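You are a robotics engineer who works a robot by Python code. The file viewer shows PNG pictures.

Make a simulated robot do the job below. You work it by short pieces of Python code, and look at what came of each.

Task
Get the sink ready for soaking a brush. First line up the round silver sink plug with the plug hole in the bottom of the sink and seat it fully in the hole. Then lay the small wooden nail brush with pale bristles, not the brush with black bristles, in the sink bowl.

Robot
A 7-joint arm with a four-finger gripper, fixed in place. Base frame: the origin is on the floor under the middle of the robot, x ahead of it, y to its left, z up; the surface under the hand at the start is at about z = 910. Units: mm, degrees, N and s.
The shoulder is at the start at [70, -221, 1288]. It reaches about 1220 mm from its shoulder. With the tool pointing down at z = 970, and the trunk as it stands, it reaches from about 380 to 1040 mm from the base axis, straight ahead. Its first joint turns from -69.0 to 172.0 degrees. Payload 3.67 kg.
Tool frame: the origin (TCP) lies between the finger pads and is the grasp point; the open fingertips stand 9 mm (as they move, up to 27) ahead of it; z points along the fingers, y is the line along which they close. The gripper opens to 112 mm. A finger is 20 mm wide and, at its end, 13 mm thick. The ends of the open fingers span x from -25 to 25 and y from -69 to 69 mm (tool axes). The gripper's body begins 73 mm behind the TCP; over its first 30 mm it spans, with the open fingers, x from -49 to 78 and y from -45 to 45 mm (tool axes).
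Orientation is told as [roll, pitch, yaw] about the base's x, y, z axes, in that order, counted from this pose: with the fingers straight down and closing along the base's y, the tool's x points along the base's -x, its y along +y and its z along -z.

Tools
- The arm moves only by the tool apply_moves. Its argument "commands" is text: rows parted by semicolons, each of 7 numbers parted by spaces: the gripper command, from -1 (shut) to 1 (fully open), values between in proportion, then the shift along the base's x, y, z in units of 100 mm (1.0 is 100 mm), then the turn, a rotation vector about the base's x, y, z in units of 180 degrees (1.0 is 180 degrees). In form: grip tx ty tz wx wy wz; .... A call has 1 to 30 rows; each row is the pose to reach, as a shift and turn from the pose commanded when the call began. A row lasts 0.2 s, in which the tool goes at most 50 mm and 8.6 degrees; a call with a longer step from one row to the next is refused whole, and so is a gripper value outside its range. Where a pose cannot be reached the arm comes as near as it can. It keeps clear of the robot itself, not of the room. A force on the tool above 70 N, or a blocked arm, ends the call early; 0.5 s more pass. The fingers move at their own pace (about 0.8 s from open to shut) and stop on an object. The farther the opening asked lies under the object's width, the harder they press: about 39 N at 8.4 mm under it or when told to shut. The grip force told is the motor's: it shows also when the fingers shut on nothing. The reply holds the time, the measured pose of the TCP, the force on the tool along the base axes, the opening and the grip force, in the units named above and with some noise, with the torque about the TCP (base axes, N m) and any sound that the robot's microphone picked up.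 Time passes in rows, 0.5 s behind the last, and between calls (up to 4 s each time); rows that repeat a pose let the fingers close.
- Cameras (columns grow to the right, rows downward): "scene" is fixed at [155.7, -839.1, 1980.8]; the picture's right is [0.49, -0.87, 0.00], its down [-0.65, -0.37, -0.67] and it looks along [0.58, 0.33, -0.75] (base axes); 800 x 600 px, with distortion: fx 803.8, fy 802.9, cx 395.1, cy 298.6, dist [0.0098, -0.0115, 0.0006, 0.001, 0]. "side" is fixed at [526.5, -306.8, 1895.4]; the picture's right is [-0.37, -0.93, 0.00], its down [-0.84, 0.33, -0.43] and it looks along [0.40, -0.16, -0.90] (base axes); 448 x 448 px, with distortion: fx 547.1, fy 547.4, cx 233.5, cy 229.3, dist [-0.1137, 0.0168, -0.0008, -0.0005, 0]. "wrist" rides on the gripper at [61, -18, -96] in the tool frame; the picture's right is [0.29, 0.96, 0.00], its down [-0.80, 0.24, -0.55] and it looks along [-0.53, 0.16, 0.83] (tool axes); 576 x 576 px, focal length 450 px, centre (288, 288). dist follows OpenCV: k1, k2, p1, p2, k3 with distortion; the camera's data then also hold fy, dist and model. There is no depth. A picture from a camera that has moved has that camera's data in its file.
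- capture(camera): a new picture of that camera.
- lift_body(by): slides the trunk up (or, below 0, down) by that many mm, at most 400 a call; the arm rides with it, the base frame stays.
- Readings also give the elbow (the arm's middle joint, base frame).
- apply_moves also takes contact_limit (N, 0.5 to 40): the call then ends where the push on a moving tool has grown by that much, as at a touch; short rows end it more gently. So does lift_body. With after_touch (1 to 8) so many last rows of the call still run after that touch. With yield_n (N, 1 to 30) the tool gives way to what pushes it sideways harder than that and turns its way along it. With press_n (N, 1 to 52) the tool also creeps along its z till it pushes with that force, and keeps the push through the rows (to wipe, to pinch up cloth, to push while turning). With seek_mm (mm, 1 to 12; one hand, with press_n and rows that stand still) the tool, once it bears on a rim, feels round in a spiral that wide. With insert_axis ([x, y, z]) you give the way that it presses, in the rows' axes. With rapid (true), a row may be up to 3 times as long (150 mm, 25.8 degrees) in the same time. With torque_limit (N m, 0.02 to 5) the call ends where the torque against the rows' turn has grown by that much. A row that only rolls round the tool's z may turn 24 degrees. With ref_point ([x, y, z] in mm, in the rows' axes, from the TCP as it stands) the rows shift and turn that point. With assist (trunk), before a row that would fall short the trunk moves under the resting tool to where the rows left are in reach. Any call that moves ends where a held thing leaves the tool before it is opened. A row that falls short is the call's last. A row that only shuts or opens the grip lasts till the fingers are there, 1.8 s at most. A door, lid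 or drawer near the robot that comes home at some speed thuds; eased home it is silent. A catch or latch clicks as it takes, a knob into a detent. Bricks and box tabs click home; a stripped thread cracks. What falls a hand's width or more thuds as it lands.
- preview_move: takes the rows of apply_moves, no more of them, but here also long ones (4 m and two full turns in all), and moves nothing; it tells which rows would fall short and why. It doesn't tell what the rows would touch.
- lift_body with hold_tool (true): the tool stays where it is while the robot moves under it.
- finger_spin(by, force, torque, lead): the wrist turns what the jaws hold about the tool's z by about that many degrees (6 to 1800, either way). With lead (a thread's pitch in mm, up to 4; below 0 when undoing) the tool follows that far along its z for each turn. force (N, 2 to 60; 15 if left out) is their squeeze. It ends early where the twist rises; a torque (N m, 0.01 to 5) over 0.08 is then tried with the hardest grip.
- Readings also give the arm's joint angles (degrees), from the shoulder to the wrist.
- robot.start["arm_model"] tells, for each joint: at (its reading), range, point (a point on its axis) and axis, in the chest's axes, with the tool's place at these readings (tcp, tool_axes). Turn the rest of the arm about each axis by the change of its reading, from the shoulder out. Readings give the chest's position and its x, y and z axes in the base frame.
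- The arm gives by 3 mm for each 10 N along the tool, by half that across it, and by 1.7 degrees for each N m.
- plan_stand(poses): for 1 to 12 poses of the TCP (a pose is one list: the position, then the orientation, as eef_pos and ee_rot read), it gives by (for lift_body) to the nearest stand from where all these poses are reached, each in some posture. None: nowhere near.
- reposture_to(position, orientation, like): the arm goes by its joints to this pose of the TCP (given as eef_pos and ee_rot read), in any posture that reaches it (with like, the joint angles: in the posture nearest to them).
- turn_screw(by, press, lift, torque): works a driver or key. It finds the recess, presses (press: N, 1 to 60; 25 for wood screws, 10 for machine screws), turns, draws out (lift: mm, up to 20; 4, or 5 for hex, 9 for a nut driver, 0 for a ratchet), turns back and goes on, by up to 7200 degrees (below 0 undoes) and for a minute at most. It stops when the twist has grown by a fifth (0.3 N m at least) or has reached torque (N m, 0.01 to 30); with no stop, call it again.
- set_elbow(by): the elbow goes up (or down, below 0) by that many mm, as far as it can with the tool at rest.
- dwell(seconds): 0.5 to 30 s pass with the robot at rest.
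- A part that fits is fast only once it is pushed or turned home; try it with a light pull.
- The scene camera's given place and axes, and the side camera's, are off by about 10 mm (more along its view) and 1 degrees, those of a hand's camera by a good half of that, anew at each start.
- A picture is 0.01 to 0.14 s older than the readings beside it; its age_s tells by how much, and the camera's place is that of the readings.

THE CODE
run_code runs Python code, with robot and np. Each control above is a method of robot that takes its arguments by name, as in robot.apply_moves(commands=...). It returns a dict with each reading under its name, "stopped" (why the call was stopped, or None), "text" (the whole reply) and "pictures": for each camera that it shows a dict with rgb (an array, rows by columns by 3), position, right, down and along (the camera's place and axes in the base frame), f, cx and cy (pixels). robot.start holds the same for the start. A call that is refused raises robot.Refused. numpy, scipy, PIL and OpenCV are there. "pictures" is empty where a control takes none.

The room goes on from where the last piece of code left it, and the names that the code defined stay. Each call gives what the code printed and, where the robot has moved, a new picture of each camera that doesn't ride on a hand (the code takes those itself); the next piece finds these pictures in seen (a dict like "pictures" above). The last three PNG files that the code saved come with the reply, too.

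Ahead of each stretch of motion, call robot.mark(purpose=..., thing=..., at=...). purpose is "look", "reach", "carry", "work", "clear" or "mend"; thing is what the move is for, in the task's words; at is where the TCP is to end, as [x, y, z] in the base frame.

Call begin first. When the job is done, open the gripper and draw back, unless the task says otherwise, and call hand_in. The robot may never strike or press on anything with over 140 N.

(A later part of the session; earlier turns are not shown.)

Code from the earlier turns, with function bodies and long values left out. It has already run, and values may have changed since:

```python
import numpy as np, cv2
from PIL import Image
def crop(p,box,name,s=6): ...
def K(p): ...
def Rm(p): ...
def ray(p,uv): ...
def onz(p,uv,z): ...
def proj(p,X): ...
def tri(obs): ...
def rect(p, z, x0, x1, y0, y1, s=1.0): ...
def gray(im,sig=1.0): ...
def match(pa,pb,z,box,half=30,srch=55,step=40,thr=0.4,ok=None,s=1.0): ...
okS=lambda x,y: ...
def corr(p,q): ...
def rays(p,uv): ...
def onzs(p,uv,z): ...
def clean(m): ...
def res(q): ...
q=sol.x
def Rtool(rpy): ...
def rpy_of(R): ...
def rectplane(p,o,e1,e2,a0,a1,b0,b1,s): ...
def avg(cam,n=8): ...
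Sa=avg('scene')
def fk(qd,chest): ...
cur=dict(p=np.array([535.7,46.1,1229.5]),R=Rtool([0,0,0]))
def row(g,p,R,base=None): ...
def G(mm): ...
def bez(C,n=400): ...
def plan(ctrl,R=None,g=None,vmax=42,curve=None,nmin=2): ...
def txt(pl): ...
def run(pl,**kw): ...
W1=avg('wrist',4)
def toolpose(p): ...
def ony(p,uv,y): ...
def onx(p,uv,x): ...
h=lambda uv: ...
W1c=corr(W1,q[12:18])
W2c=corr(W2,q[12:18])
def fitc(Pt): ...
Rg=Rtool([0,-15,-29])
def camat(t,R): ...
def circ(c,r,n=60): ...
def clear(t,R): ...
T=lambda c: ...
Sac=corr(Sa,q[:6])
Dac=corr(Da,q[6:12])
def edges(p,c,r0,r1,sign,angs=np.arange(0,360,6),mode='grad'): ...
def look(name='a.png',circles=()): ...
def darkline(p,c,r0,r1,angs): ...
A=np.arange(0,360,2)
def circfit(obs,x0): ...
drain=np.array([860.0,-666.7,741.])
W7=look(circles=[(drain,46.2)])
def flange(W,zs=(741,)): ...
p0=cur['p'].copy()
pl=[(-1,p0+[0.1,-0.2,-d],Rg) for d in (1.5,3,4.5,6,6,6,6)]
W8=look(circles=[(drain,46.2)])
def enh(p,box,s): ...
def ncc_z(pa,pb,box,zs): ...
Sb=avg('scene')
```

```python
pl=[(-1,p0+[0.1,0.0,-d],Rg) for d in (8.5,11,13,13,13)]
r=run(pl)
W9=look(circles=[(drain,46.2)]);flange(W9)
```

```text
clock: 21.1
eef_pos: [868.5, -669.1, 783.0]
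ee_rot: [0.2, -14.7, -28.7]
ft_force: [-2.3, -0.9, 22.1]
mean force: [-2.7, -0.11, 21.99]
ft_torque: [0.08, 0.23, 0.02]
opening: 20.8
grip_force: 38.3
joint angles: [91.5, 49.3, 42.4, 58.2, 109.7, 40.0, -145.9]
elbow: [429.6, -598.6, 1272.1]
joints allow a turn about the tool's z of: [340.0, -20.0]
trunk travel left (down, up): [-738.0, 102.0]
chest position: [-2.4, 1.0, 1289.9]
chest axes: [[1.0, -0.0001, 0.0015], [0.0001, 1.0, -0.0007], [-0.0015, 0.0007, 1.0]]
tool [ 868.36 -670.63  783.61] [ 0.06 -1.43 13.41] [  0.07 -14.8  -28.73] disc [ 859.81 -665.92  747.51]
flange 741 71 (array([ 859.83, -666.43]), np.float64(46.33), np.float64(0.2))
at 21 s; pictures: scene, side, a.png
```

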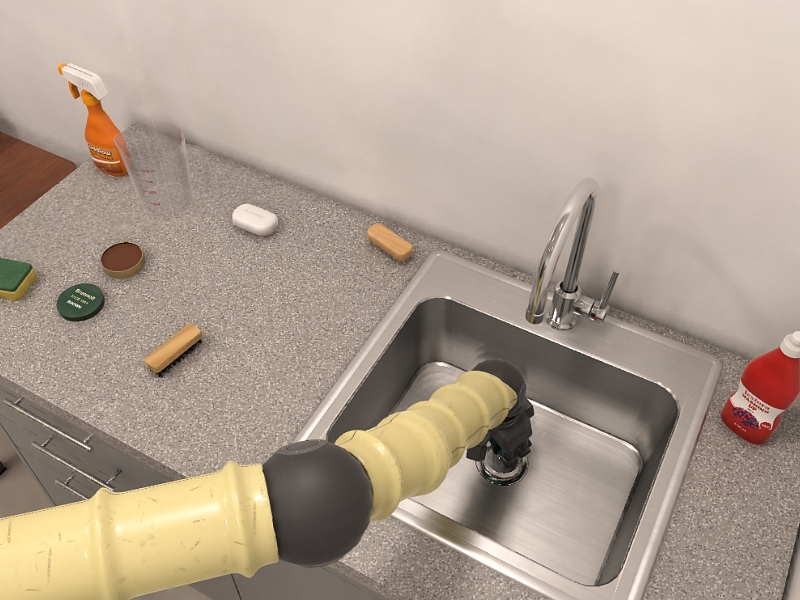

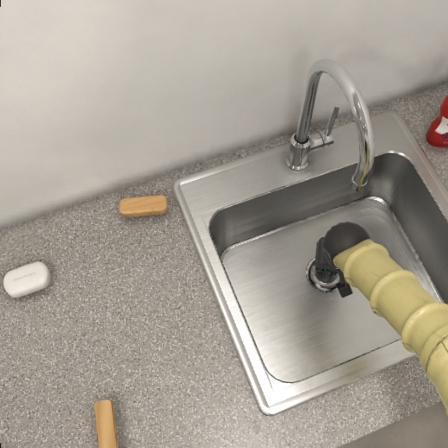

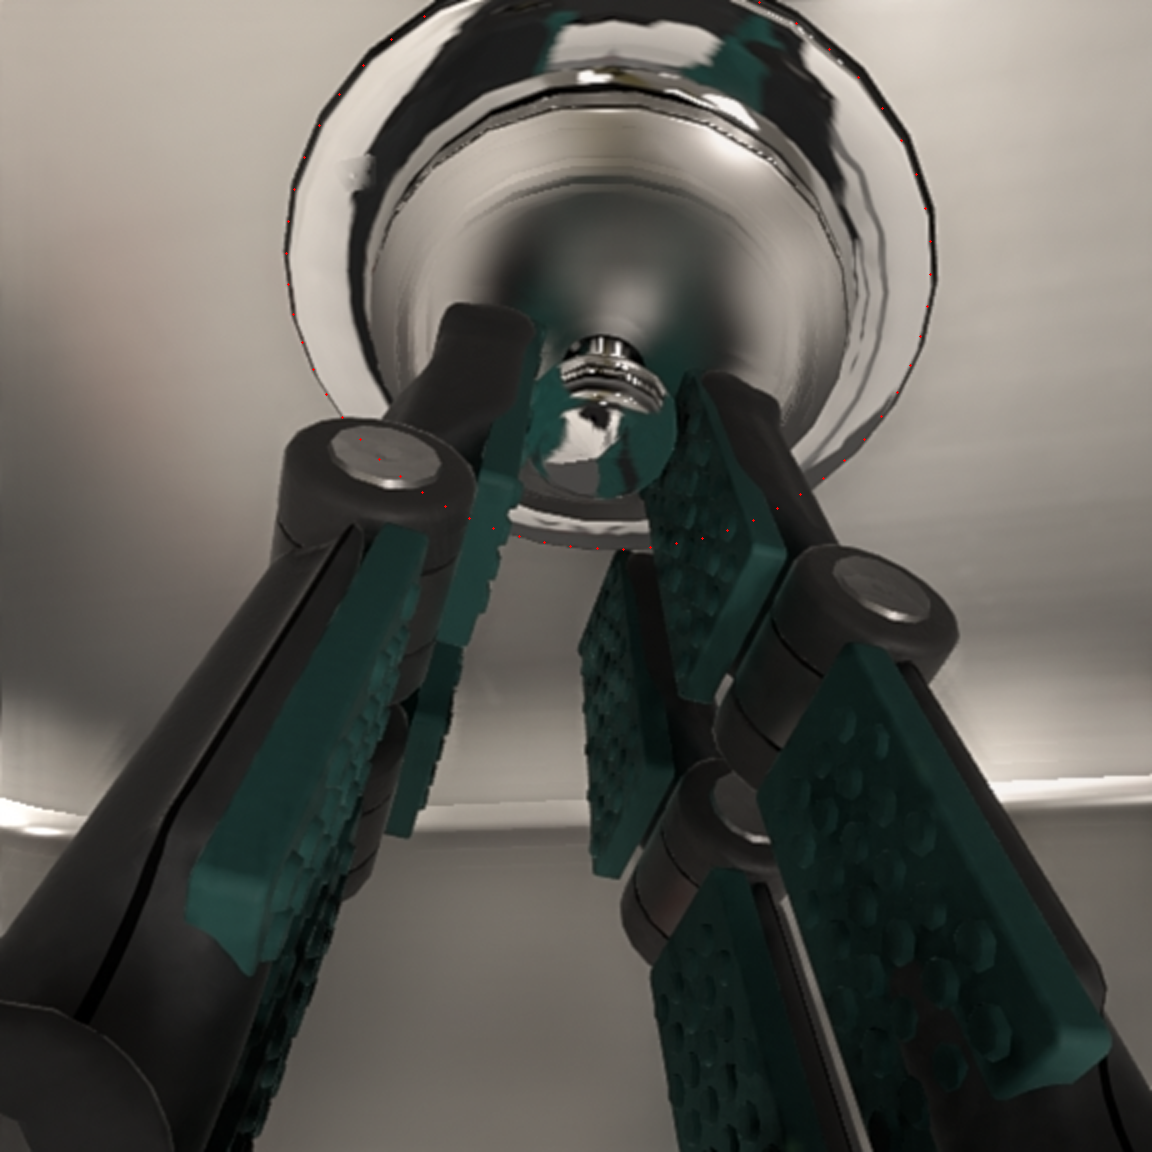

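```python
ims=[]
for p in (Sac,Dac,W1c):
    im=rect(p,946,1005,1135,-395,-265,4).copy()
    for k in range(0,130,10):
        cv2.line(im,(k*4+20,0),(k*4+20,520),(255,0,0) if k==60 else (0,0,255),1);cv2.line(im,(0,k*4+20),(520,k*4+20),(255,0,0) if k==70 else (0,0,255),1)
    ims.append(im)
Image.fromarray(np.hstack(ims)).save('a.png')
crop(W1,(440,220,576,330),'b.png',7)
crop(Sa,(130,310,220,390),'c.png',8)
```

```text
at 21 s; pictures: a.png, b.png, c.png
```

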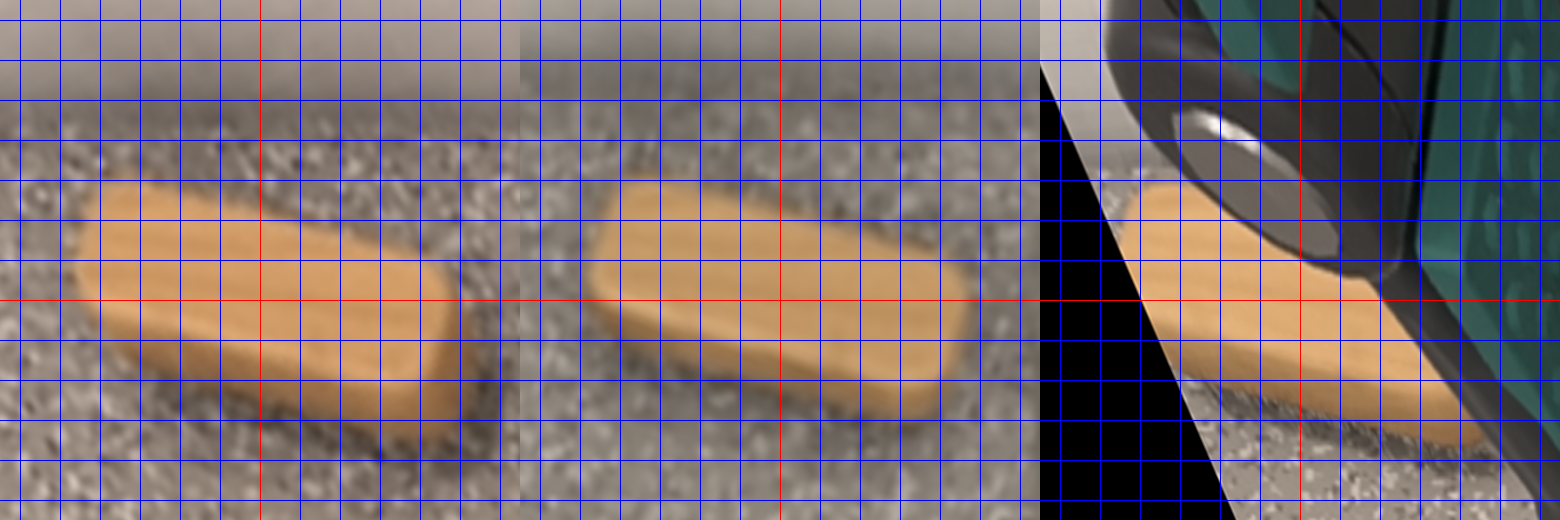

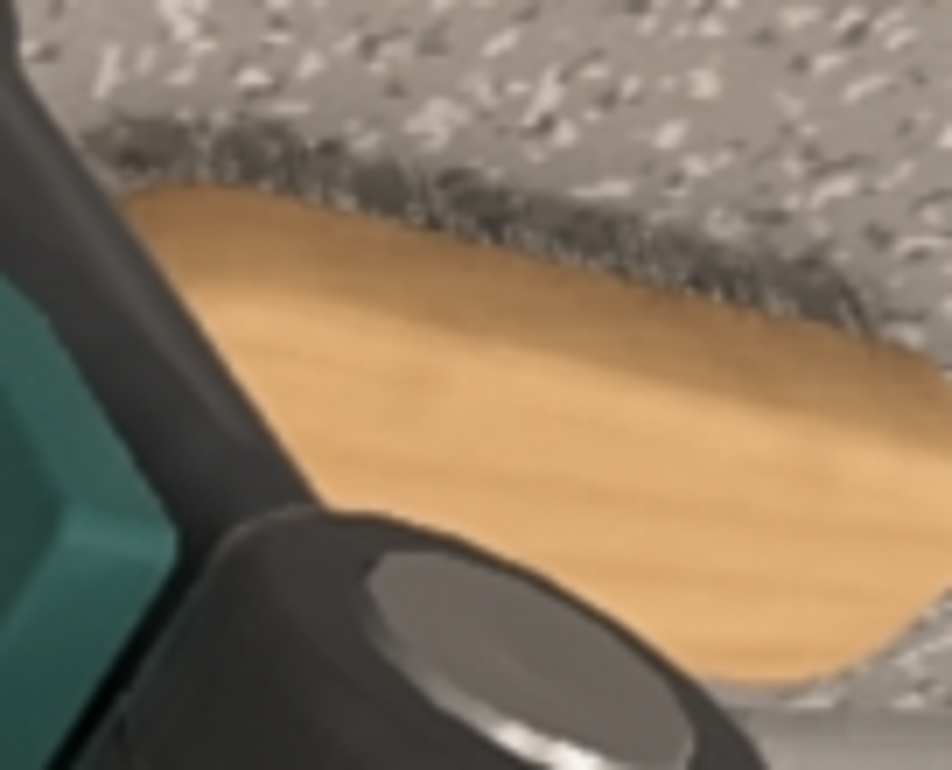

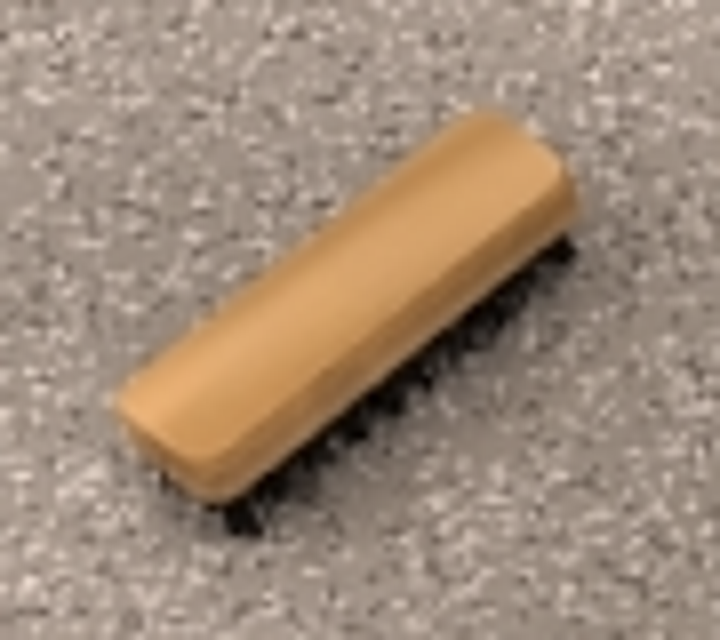

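```python
pr=p0+[-0.3,-0.6,0.3]
up=-Rg[:,2]
robot.mark(purpose='clear',thing='round silver sink plug',at=(pr+up*26).round().tolist())
pl=[(-1,pr+[0,0,-5],Rg),(-1,pr,Rg),(G(30),pr,Rg),(G(42),pr+up*2,Rg),(G(50),pr+up*10,Rg),(G(56),pr+up*20,Rg),(G(60),pr+up*26,Rg)]
print([round(clear(p_,R_)) for g_,p_,R_ in pl])
r=run(pl)
W10=look(circles=[(drain,46.2),([859.8,-666.2,747.5],33.6)]);flange(W10)
```

```text
[67, 62, 62, 61, 55, 49, 45]
clock: 23.1
eef_pos: [862.3, -668.1, 807.2]
ee_rot: [0.1, -14.9, -28.7]
ft_force: [0.3, 0.0, 0.8]
ft_torque: [0.03, 0.0, 0.02]
opening: 59.6
grip_force: 0.1
joint angles: [95.7, 51.1, 40.7, 62.9, 106.7, 40.6, -142.8]
elbow: [415.0, -613.3, 1294.6]
joints allow a turn about the tool's z of: [340.0, -30.0]
trunk travel left (down, up): [-738.0, 102.0]
chest position: [0.7, -1.1, 1290.1]
chest axes: [[1.0, 0.0001, -0.0004], [-0.0001, 1.0, 0.0009], [0.0004, -0.0009, 1.0]]
tool [ 861.46 -669.11  808.78] [-0.55 -2.58  0.17] [  0.02 -15.06 -28.68] disc [ 853.04 -664.52  772.63]
flange 741 57 (array([ 860. , -667.3]), np.float64(46.39), np.float64(1.48))
at 23 s; pictures: scene, side, a.png
```

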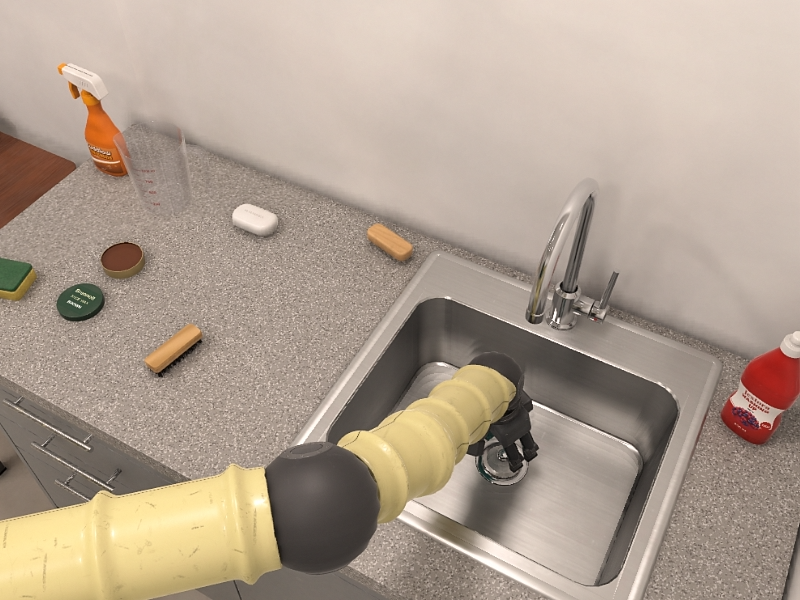

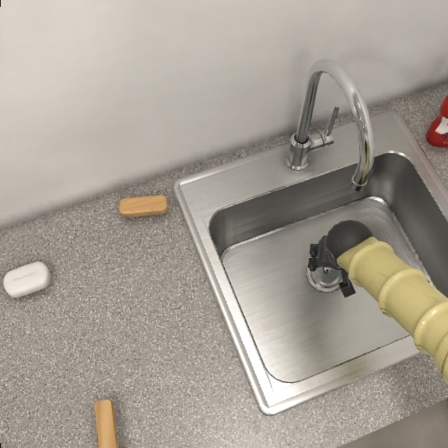

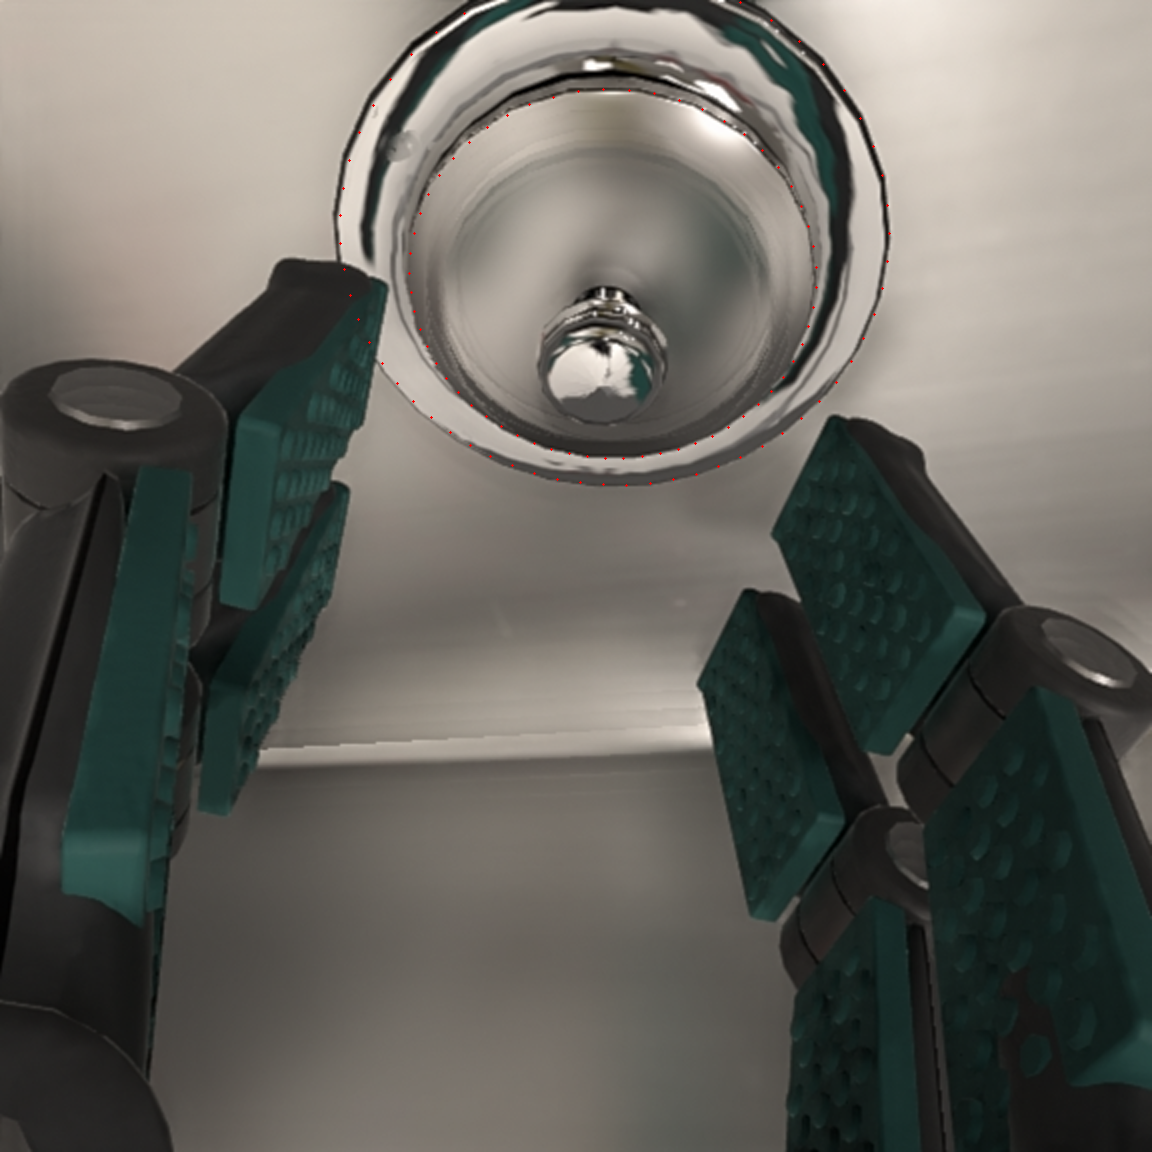

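```python
def handpts(g):
    o=(g+1)*28
    P_=[[x,s*y,z] for x in(-25,0,25) for s in(-1,1) for y,z in((o,22),(o+13,22),(o+28,-18))]
    P_+=[[x,y,z] for x in(-49,85) for y in(-47,47) for z in(-73,-110)]
    return np.array(P_,float)
def room(P_):
    # distance to counter/bowl/wall
    ins=np.minimum.reduce([P_[:,0]-652,1005-P_[:,0],-450-P_[:,1],P_[:,1]+885]);hgt=P_[:,2]-920
    d=np.where(hgt>0,np.hypot(hgt,np.maximum(ins,0)),np.minimum(ins,P_[:,2]-741))
    return min(d.min(),(1134-P_[:,0]).min())
def report(pl):
    for g_,p_,R_ in pl:
        H=handpts(g_)@R_.T+p_
        print(p_.round(),round((g_+1)*56),'tap',round(clear(p_,R_)),'room',round(room(H)),'knob',round(np.linalg.norm(H-[860,-666.4,762],axis=1).min()-11))
Rb=Rtool([0,-12,-15]);bc=np.array([1064.5,-330.3,936.5])
pgb=bc-Rb[:,2]*2
pre=pgb-Rb[:,2]*55
pl=plan([[825,-570,850],[830,-530,1020],[990,-335,1075],pre],Rb,1.0,vmax=40)
report(pl)
print(robot.preview_move(commands=txt(pl+[(1,pgb,Rb)]))['text'])
```

```text
[ 858. -655.  814.] 62 tap 46 room 45 knob 27
[ 851. -635.  829.] 65 tap 50 room 60 knob 38
[ 846. -606.  855.] 70 tap 59 room 68 knob 68
[ 846. -580.  884.] 76 tap 71 room 46 knob 100
[ 852. -554.  913.] 81 tap 76 room 30 knob 135
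[ 862. -527.  941.] 86 tap 87 room 19 knob 169
[ 876. -500.  965.] 91 tap 101 room 18 knob 202
[ 894. -473.  987.] 96 tap 124 room 40 knob 234
[ 915. -445. 1005.] 102 tap 152 room 57 knob 263
[ 939. -416. 1018.] 107 tap 182 room 71 knob 291
[ 966. -388. 1025.] 112 tap 215 room 78 knob 318
[ 994. -362. 1026.] 112 tap 243 room 79 knob 343
[1025. -339. 1016.] 112 tap 258 room 62 knob 362
[1044. -329. 1002.] 112 tap 264 room 43 knob 367
[1053. -327.  992.] 112 tap 265 room 35 knob 367
every row is in reach
at 23 s; pictures: scene, side
```

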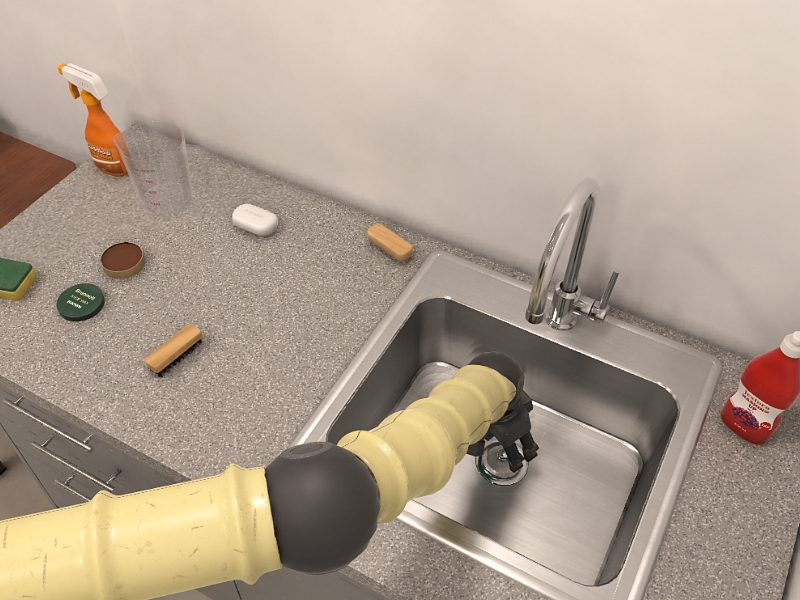

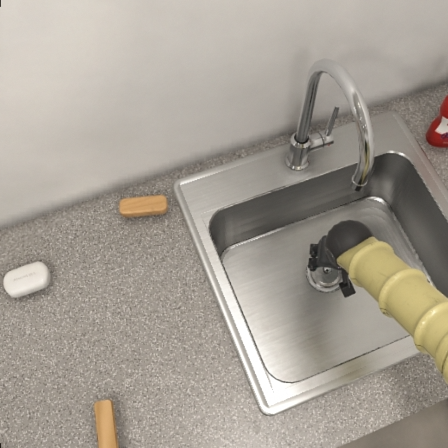

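```python
pl=plan([[820,-580,850],[825,-570,1070],[990,-335,1075],pre],Rb,1.0,vmax=40)
report(pl)
pv=robot.preview_move(commands=txt(pl+[(1,pgb,Rb)]))['text'];print(pv)
mn=min(room(handpts(g_)@R_.T+p_) for g_,p_,R_ in pl);mt=min(clear(p_,R_) for g_,p_,R_ in pl)
if pv.startswith('every') and mn>30 and mt>40:
    robot.mark(purpose='reach',thing='small wooden nail brush with pale bristles',at=pgb.round().tolist())
    r=run(pl)
    W11=look()
    im=rect(W11,946,1005,1135,-395,-265,6).copy()
    for k in range(0,130,10):
        cv2.line(im,(k*6+30,0),(k*6+30,780),(255,0,0) if k==60 else (0,0,255),1);cv2.line(im,(0,k*6+30),(780,k*6+30),(255,0,0) if k==70 else (0,0,255),1)
    Image.fromarray(im).save('b.png')
```

```text
[ 857. -657.  815.] 62 tap 46 room 46 knob 28
[ 850. -639.  831.] 65 tap 48 room 62 knob 41
[ 844. -616.  860.] 70 tap 52 room 77 knob 72
[ 843. -595.  891.] 74 tap 59 room 62 knob 105
[ 847. -574.  922.] 79 tap 58 room 52 knob 137
[ 856. -551.  951.] 84 tap 63 room 43 knob 169
[ 868. -526.  977.] 89 tap 75 room 33 knob 200
[ 885. -500.  998.] 94 tap 96 room 51 knob 230
[ 904. -472. 1016.] 99 tap 123 room 68 knob 257
[ 925. -444. 1028.] 103 tap 153 room 81 knob 282
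[ 949. -415. 1035.] 108 tap 185 room 88 knob 306
[ 974. -387. 1036.] 112 tap 218 room 89 knob 328
[1000. -361. 1030.] 112 tap 242 room 83 knob 348
[1027. -339. 1017.] 112 tap 257 room 60 knob 363
[1045. -329. 1002.] 112 tap 264 room 43 knob 367
[1053. -327.  992.] 112 tap 265 room 35 knob 367
every row is in reach
clock: 26.8
eef_pos: [1054.4, -328.1, 991.8]
ee_rot: [-0.1, -11.8, -15.0]
ft_force: [-0.8, -0.6, -0.2]
ft_torque: [-0.01, 0.03, -0.04]
opening: 111.7
grip_force: 0.1
joint angles: [98.8, 23.6, 51.5, 46.4, 114.4, 61.5, -147.4]
elbow: [556.2, -403.4, 1341.3]
joints allow a turn about the tool's z of: [330.0, -20.0]
trunk travel left (down, up): [-738.0, 102.0]
chest position: [0.7, -0.7, 1290.4]
chest axes: [[1.0, 0.0, -0.0004], [0.0, 1.0, 0.0005], [0.0004, -0.0005, 1.0]]
tool [1053.41 -328.04  993.09] [ 0.36 -0.8   0.84] [ -0.17 -11.95 -14.88] disc [1042.22 -325.18  957.52]
at 27 s; pictures: scene, side, a.png, b.png
```

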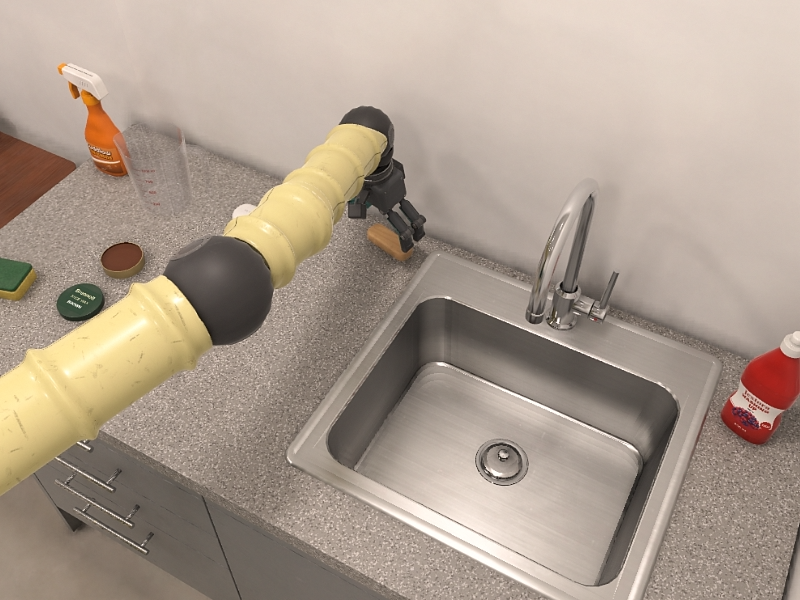

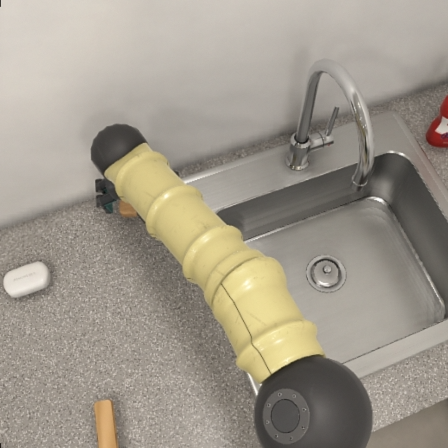

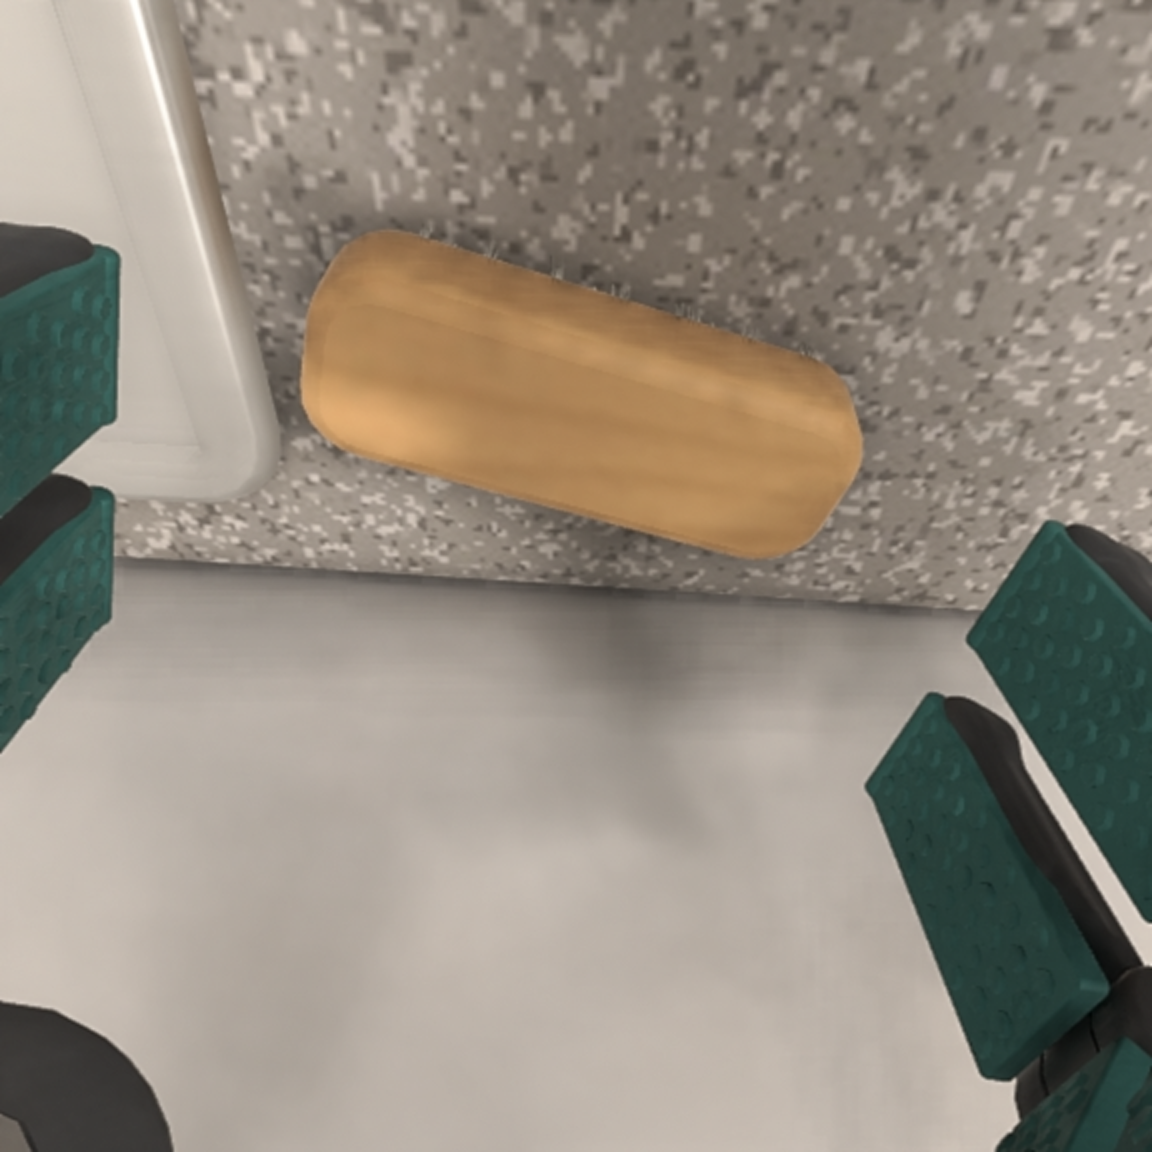

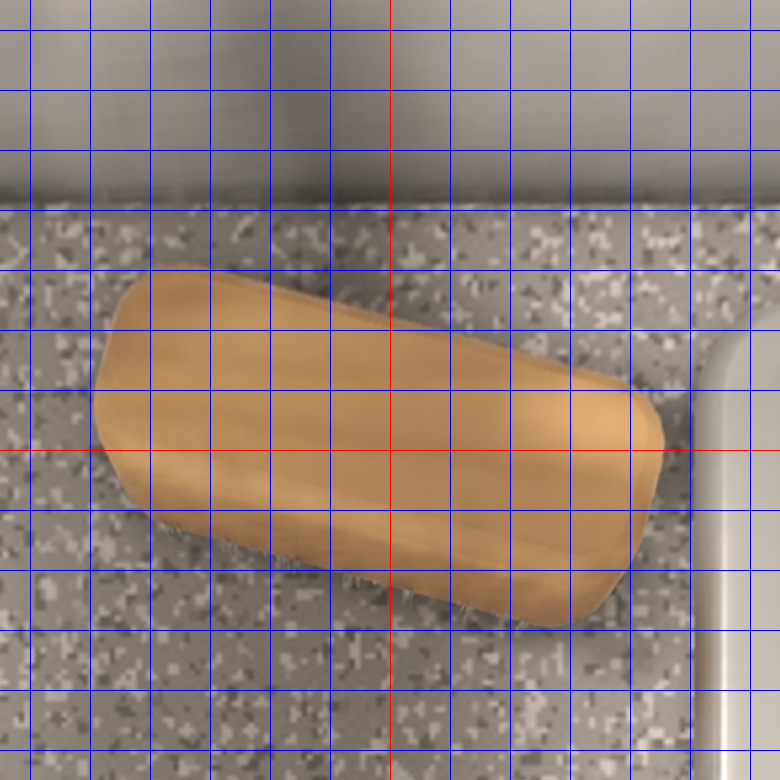

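```python
pgb=np.array([1065.0,-328.3,938.])
pl=plan([pgb],Rb,1.0,vmax=14)
pl+=[(G(100),pgb,Rb),(G(82),pgb,Rb),(G(82),pgb,Rb)]
r=run(pl)
W12=look()
```

```text
clock: 29.9
eef_pos: [1064.8, -329.7, 935.9]
ee_rot: [0.0, -11.8, -15.0]
ft_force: [-0.3, 0.8, 1.3]
mean force: [-0.04, 0.17, 0.74]
ft_torque: [0.02, -0.01, 0.02]
opening: 94.8
grip_force: 38.9
joint angles: [93.4, 21.1, 52.8, 39.7, 114.7, 60.1, -150.2]
elbow: [566.0, -382.7, 1296.1]
joints allow a turn about the tool's z of: [330.0, -20.0]
trunk travel left (down, up): [-738.0, 102.0]
chest position: [0.7, -0.8, 1289.6]
chest axes: [[1.0, 0.0, -0.0002], [0.0, 1.0, 0.0004], [0.0002, -0.0004, 1.0]]
tool [1065.88 -330.11  938.15] [ 0.88 -1.81  0.15] [ -0.15 -11.99 -14.88] disc [1054.72 -327.25  902.57]
at 30 s; pictures: scene, side, a.png
```

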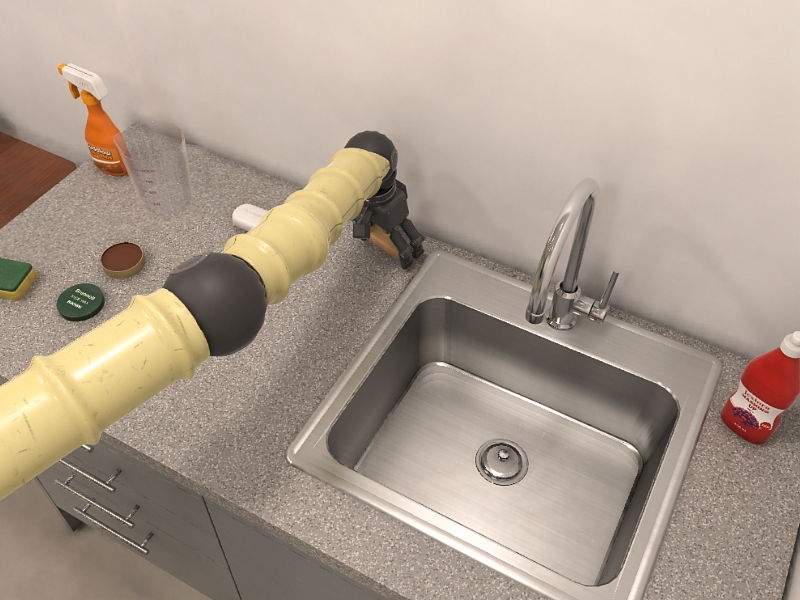

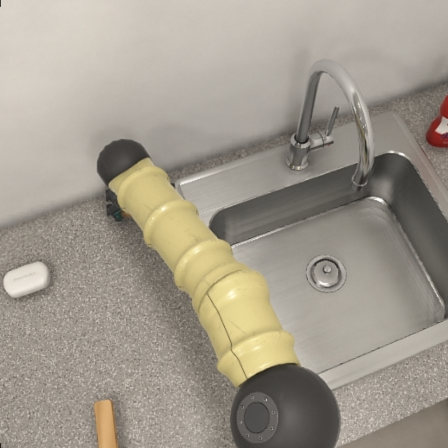

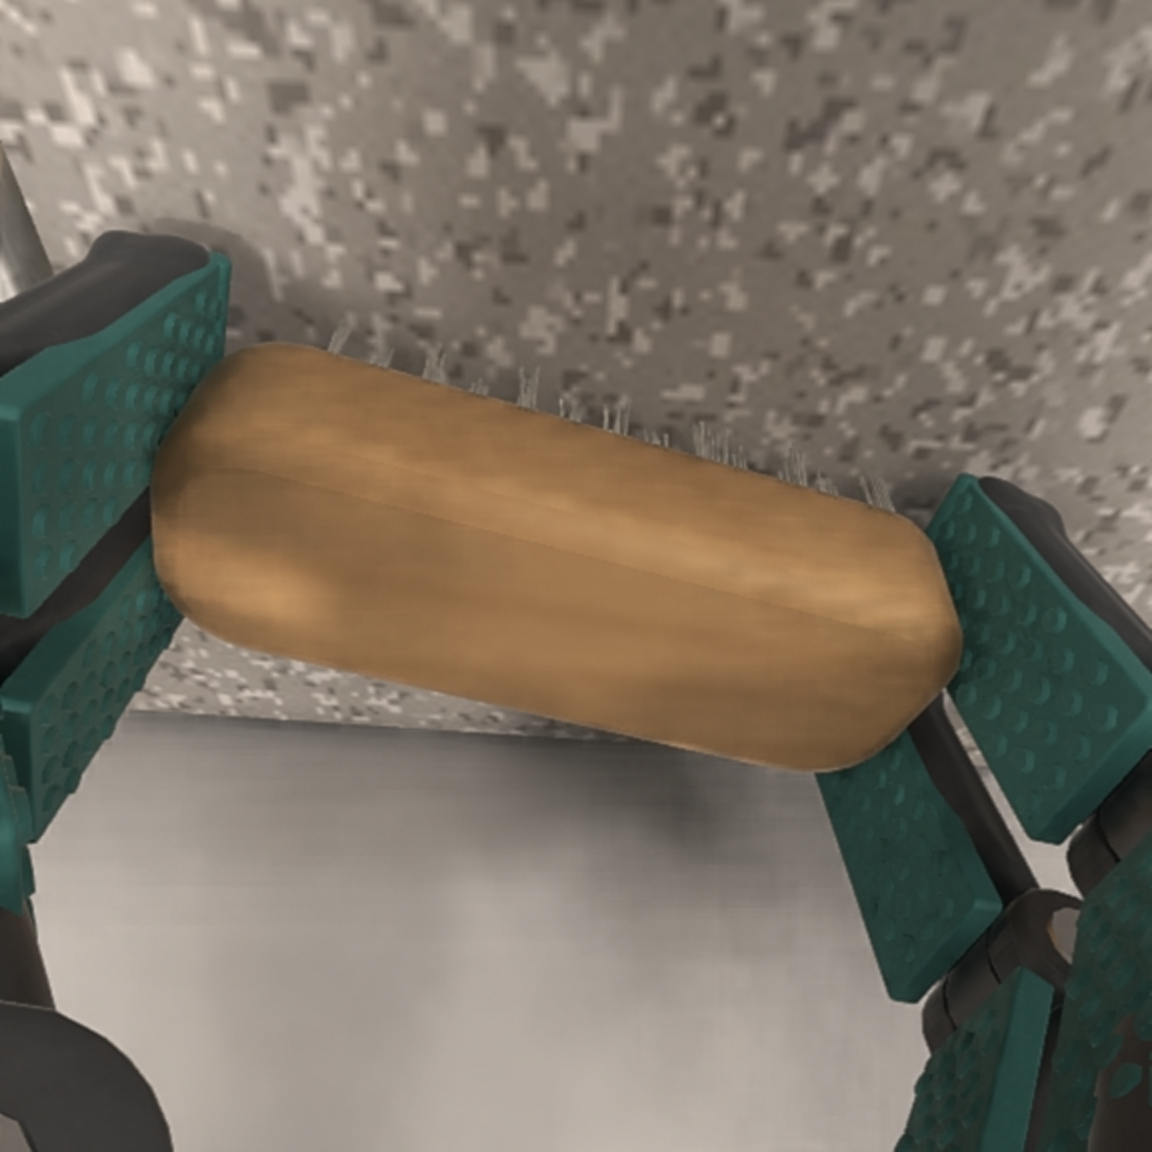

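```python
pp=np.array([806,-568,781.])
pl=plan([[1050,-325,1045],[880,-470,1050],[800,-590,1030],[803,-568,900],pp],Rb,G(82),vmax=38)
report(pl)
pv=robot.preview_move(commands=txt(pl+[(G(82),pp-[0,0,20],Rb)]))['text'];print(pv)
mn=min(room(handpts(g_)@R_.T+p_) for g_,p_,R_ in pl[3:-3]);mt=min(clear(p_,R_) for g_,p_,R_ in pl)
if pv.startswith('every') and mn>28 and mt>40:
    robot.mark(purpose='carry',thing='small wooden nail brush with pale bristles',at=[806,-568,767])
    r=run(pl)
    W13=look()
```

```text
[1062. -329.  950.] 82 tap 263 room 3 knob 362
[1052. -334.  972.] 82 tap 258 room 25 knob 363
[1029. -352.  996.] 82 tap 244 room 49 knob 354
[1002. -374. 1011.] 82 tap 228 room 64 knob 338
[ 975. -398. 1019.] 82 tap 207 room 72 knob 319
[ 948. -424. 1023.] 82 tap 175 room 76 knob 299
[ 921. -450. 1022.] 82 tap 144 room 75 knob 279
[ 895. -476. 1017.] 82 tap 116 room 70 knob 258
[ 870. -502. 1006.] 82 tap 92 room 59 knob 237
[ 847. -526.  988.] 82 tap 74 room 45 knob 212
[ 829. -546.  962.] 82 tap 68 room 41 knob 183
[ 816. -559.  930.] 82 tap 75 room 42 knob 150
[ 809. -566.  894.] 82 tap 87 room 42 knob 117
[ 806. -569.  856.] 82 tap 99 room 45 knob 85
[ 805. -568.  819.] 82 tap 111 room 39 knob 58
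[ 806. -568.  794.] 82 tap 122 room 26 knob 47
[ 806. -568.  781.] 82 tap 129 room 13 knob 45
every row is in reach
clock: 31.8
eef_pos: [928.6, -444.7, 1018.8]
ee_rot: [0.0, -11.9, -14.9]
ft_force: [0.4, -0.3, 0.5]
ft_torque: [-0.03, 0.0, 0.02]
opening: 81.6
grip_force: 0.1
joint angles: [112.0, 42.3, 43.7, 74.4, 107.6, 56.7, -141.2]
elbow: [450.1, -552.8, 1416.3]
joints allow a turn about the tool's z of: [340.0, -30.0]
trunk travel left (down, up): [-738.0, 102.0]
chest position: [1.1, -0.4, 1290.8]
chest axes: [[1.0, 0.0002, -0.001], [-0.0002, 1.0, 0.0002], [0.001, -0.0002, 1.0]]
stopped in row 7: the held thing left the tool; the commanded pose is now the measured one
tool [ 927.89 -444.66 1019.98] [-0.71  0.04  1.18] [ -0.18 -12.08 -14.85] disc [ 916.78 -441.84  984.38]
at 32 s; pictures: scene, side, a.png
```

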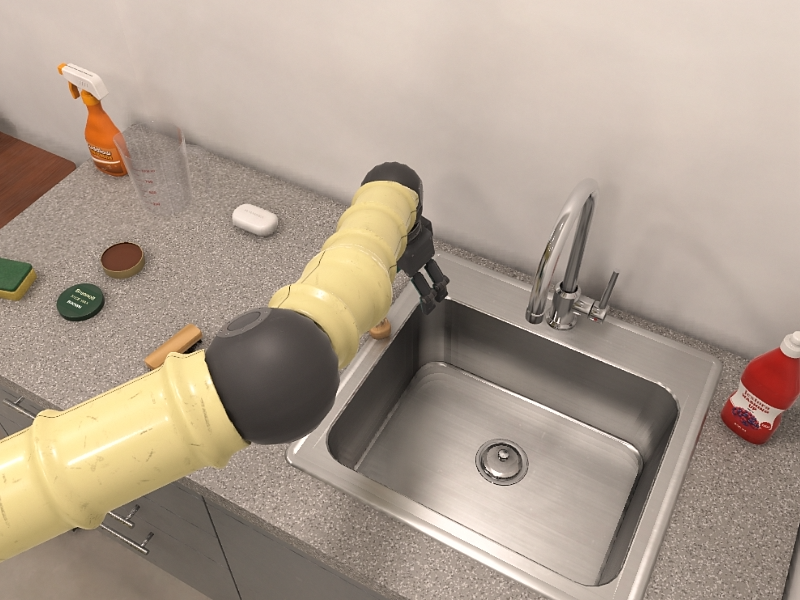

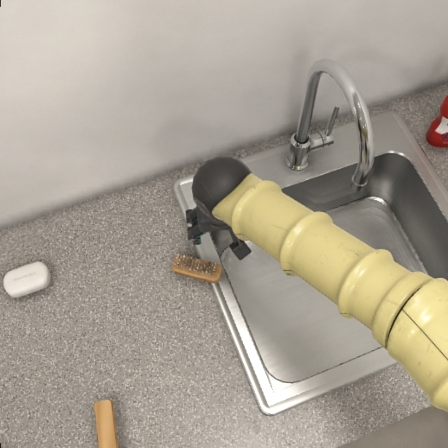

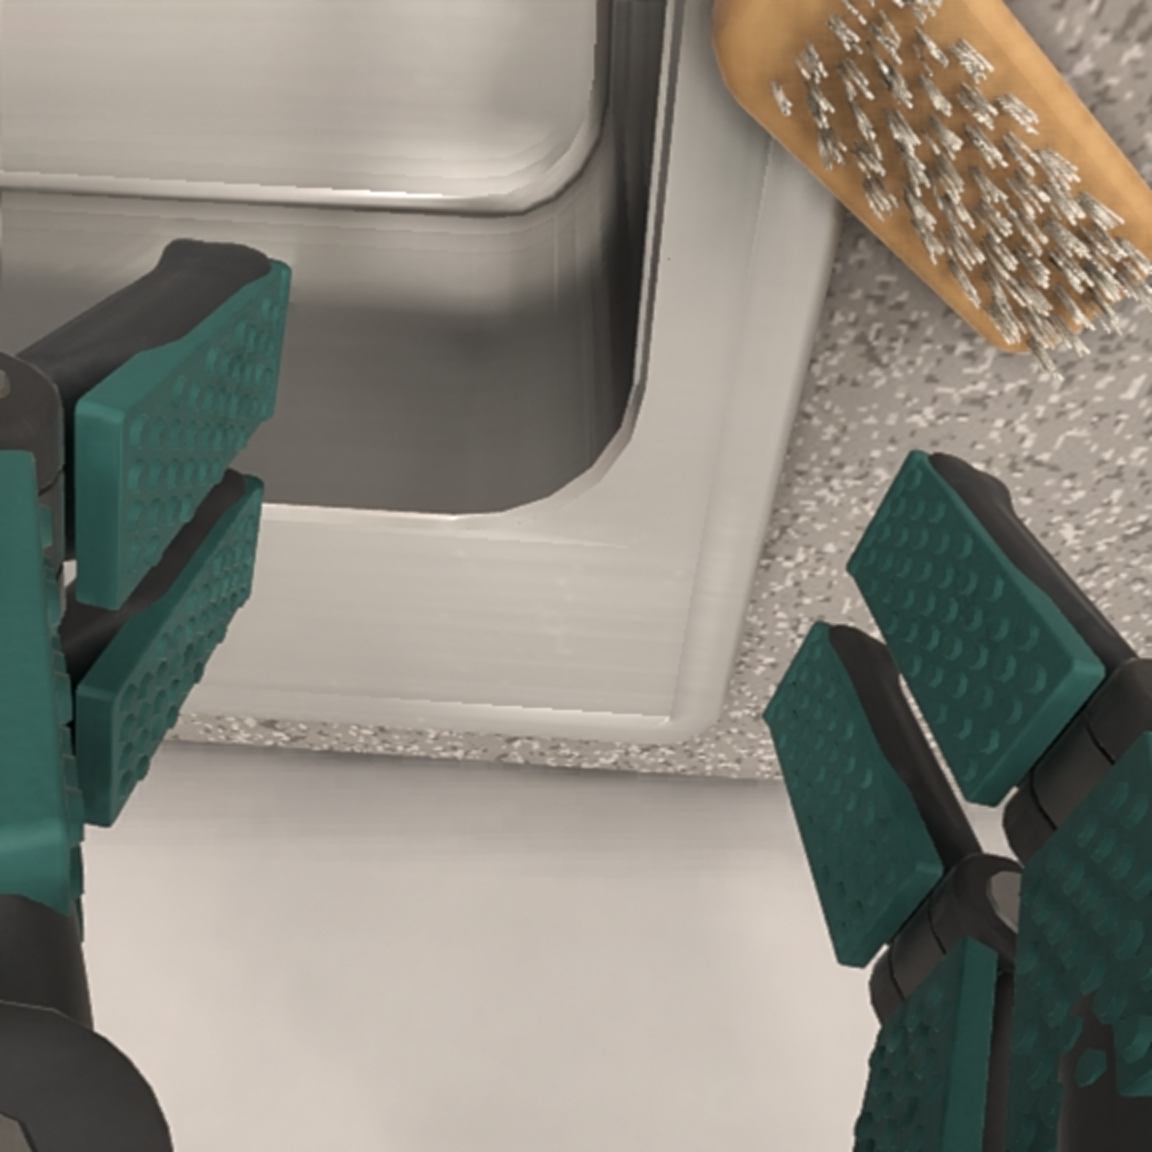

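```python
S2=corr(avg('scene'),q[:6]);D2=corr(avg('side'),q[6:12])
def grid(p,z,cx,cy,hw=70,s=5):
    im=rect(p,z,cx-hw,cx+hw,cy-hw,cy+hw,s).copy();n=2*hw*s
    for k in range(0,2*hw,10):
        c=(255,0,0) if k==hw else (0,0,255)
        cv2.line(im,(k*s,0),(k*s,n),c,1);cv2.line(im,(0,k*s),(n,k*s),c,1)
    return im
print(onz(D2,(197,268),930))
Image.fromarray(np.hstack([grid(p,930,900,-380) for p in (D2,W13)])).save('a.png')
crop(D2,(160,240,240,300),'b.png',12)
crop(S2,(355,300,415,360),'c.png',12)
```

```text
[ 904.39 -385.26  930.  ]
at 32 s; pictures: a.png, b.png, c.png
```

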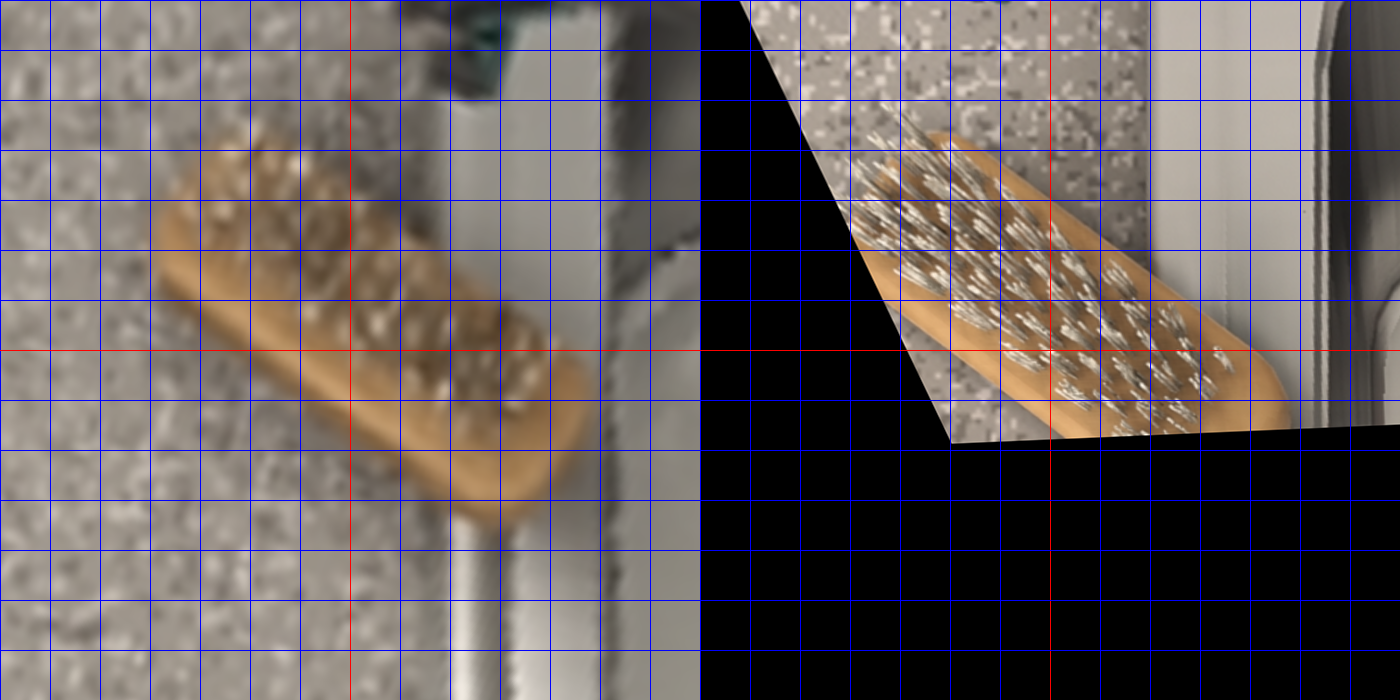

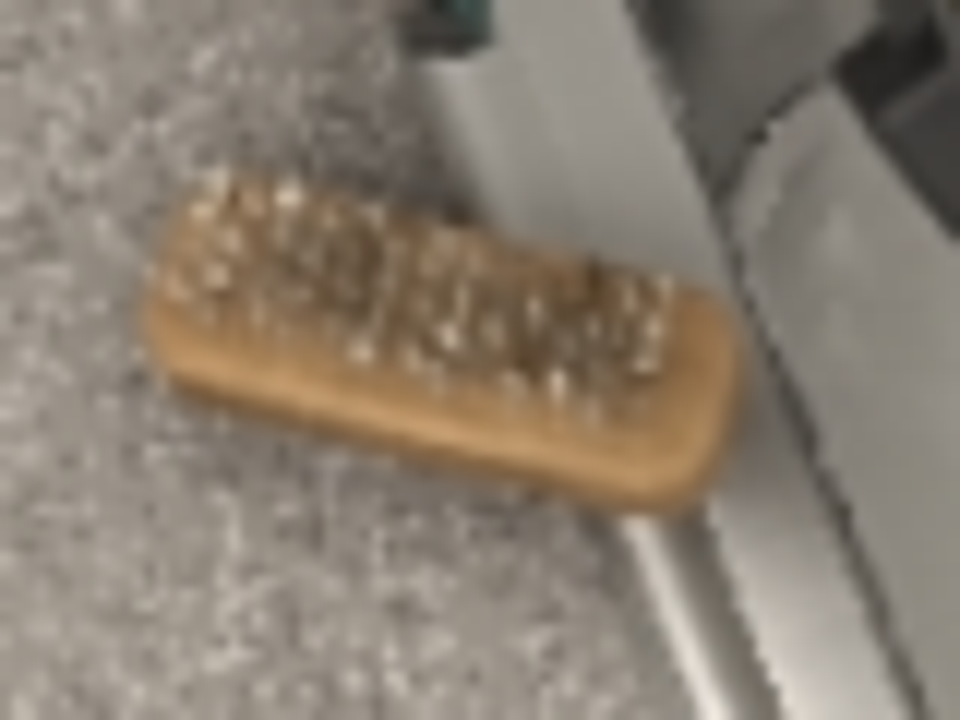

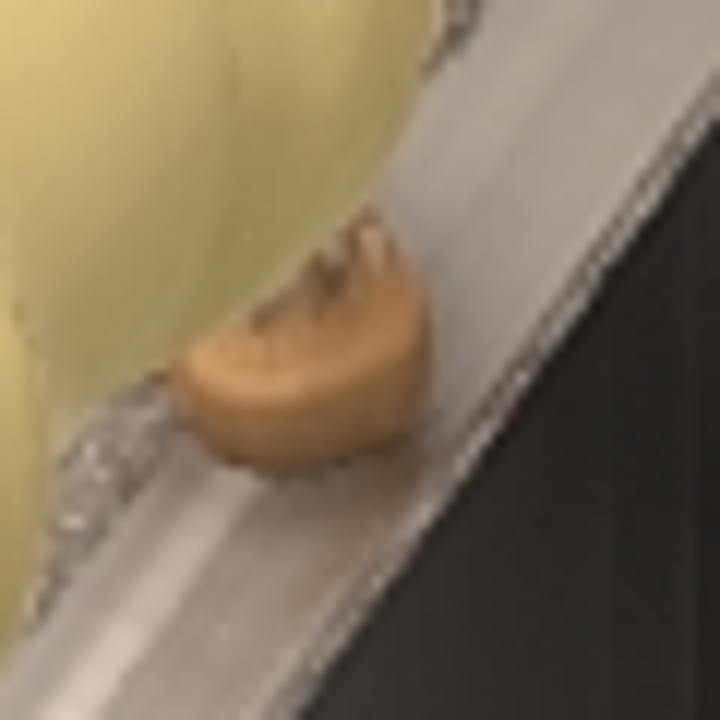

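```python
cur['R']=Rtool(r['ee_rot']);cur['p']=np.array([928.2,-444.6,1019.2])
Rc=Rtool([0,-4,-126.5]);bc=np.array([906.5,-384.5,925.])
pgc=bc-Rc[:,2]*17
pre=pgc-Rc[:,2]*55
pl=plan([pre+[3,-10,20],pre],Rc,G(64),vmax=30)
pv=robot.preview_move(commands=txt(pl+[(G(64),pgc,Rc)]))['text'];print(len(pl),pv,min(clear(p_,R_) for g_,p_,R_ in pl))
if pv.startswith('every'):
    robot.mark(purpose='mend',thing='small wooden nail brush with pale bristles',at=pgc.round().tolist())
    r=run(pl)
    W14=look()
    Image.fromarray(np.hstack([grid(p,932,900,-380) for p in (W14,W13)])).save('b.png')
```

```text
18 every row is in reach 152.6380145240526
clock: 35.9
eef_pos: [907.5, -382.6, 996.7]
ee_rot: [0.0, -4.2, -126.3]
ft_force: [-0.4, 0.0, 1.0]
ft_torque: [0.0, -0.01, 0.03]
opening: 64.2
grip_force: 0.0
joint angles: [113.0, 30.8, 33.1, 69.6, 126.4, 63.2, -34.6]
elbow: [501.9, -473.0, 1439.3]
joints allow a turn about the tool's z of: [220.0, -140.0]
trunk travel left (down, up): [-738.0, 102.0]
chest position: [-0.7, -0.9, 1290.3]
chest axes: [[1.0, 0.0, -0.0002], [0.0, 1.0, 0.0003], [0.0002, -0.0003, 1.0]]
tool [ 909.44 -382.48  999.41] [-0.05 -2.02  2.59] [  -0.06   -4.22 -126.34] disc [ 919.01 -369.38  965.71]
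at 36 s; pictures: scene, side, a.png, b.png
```

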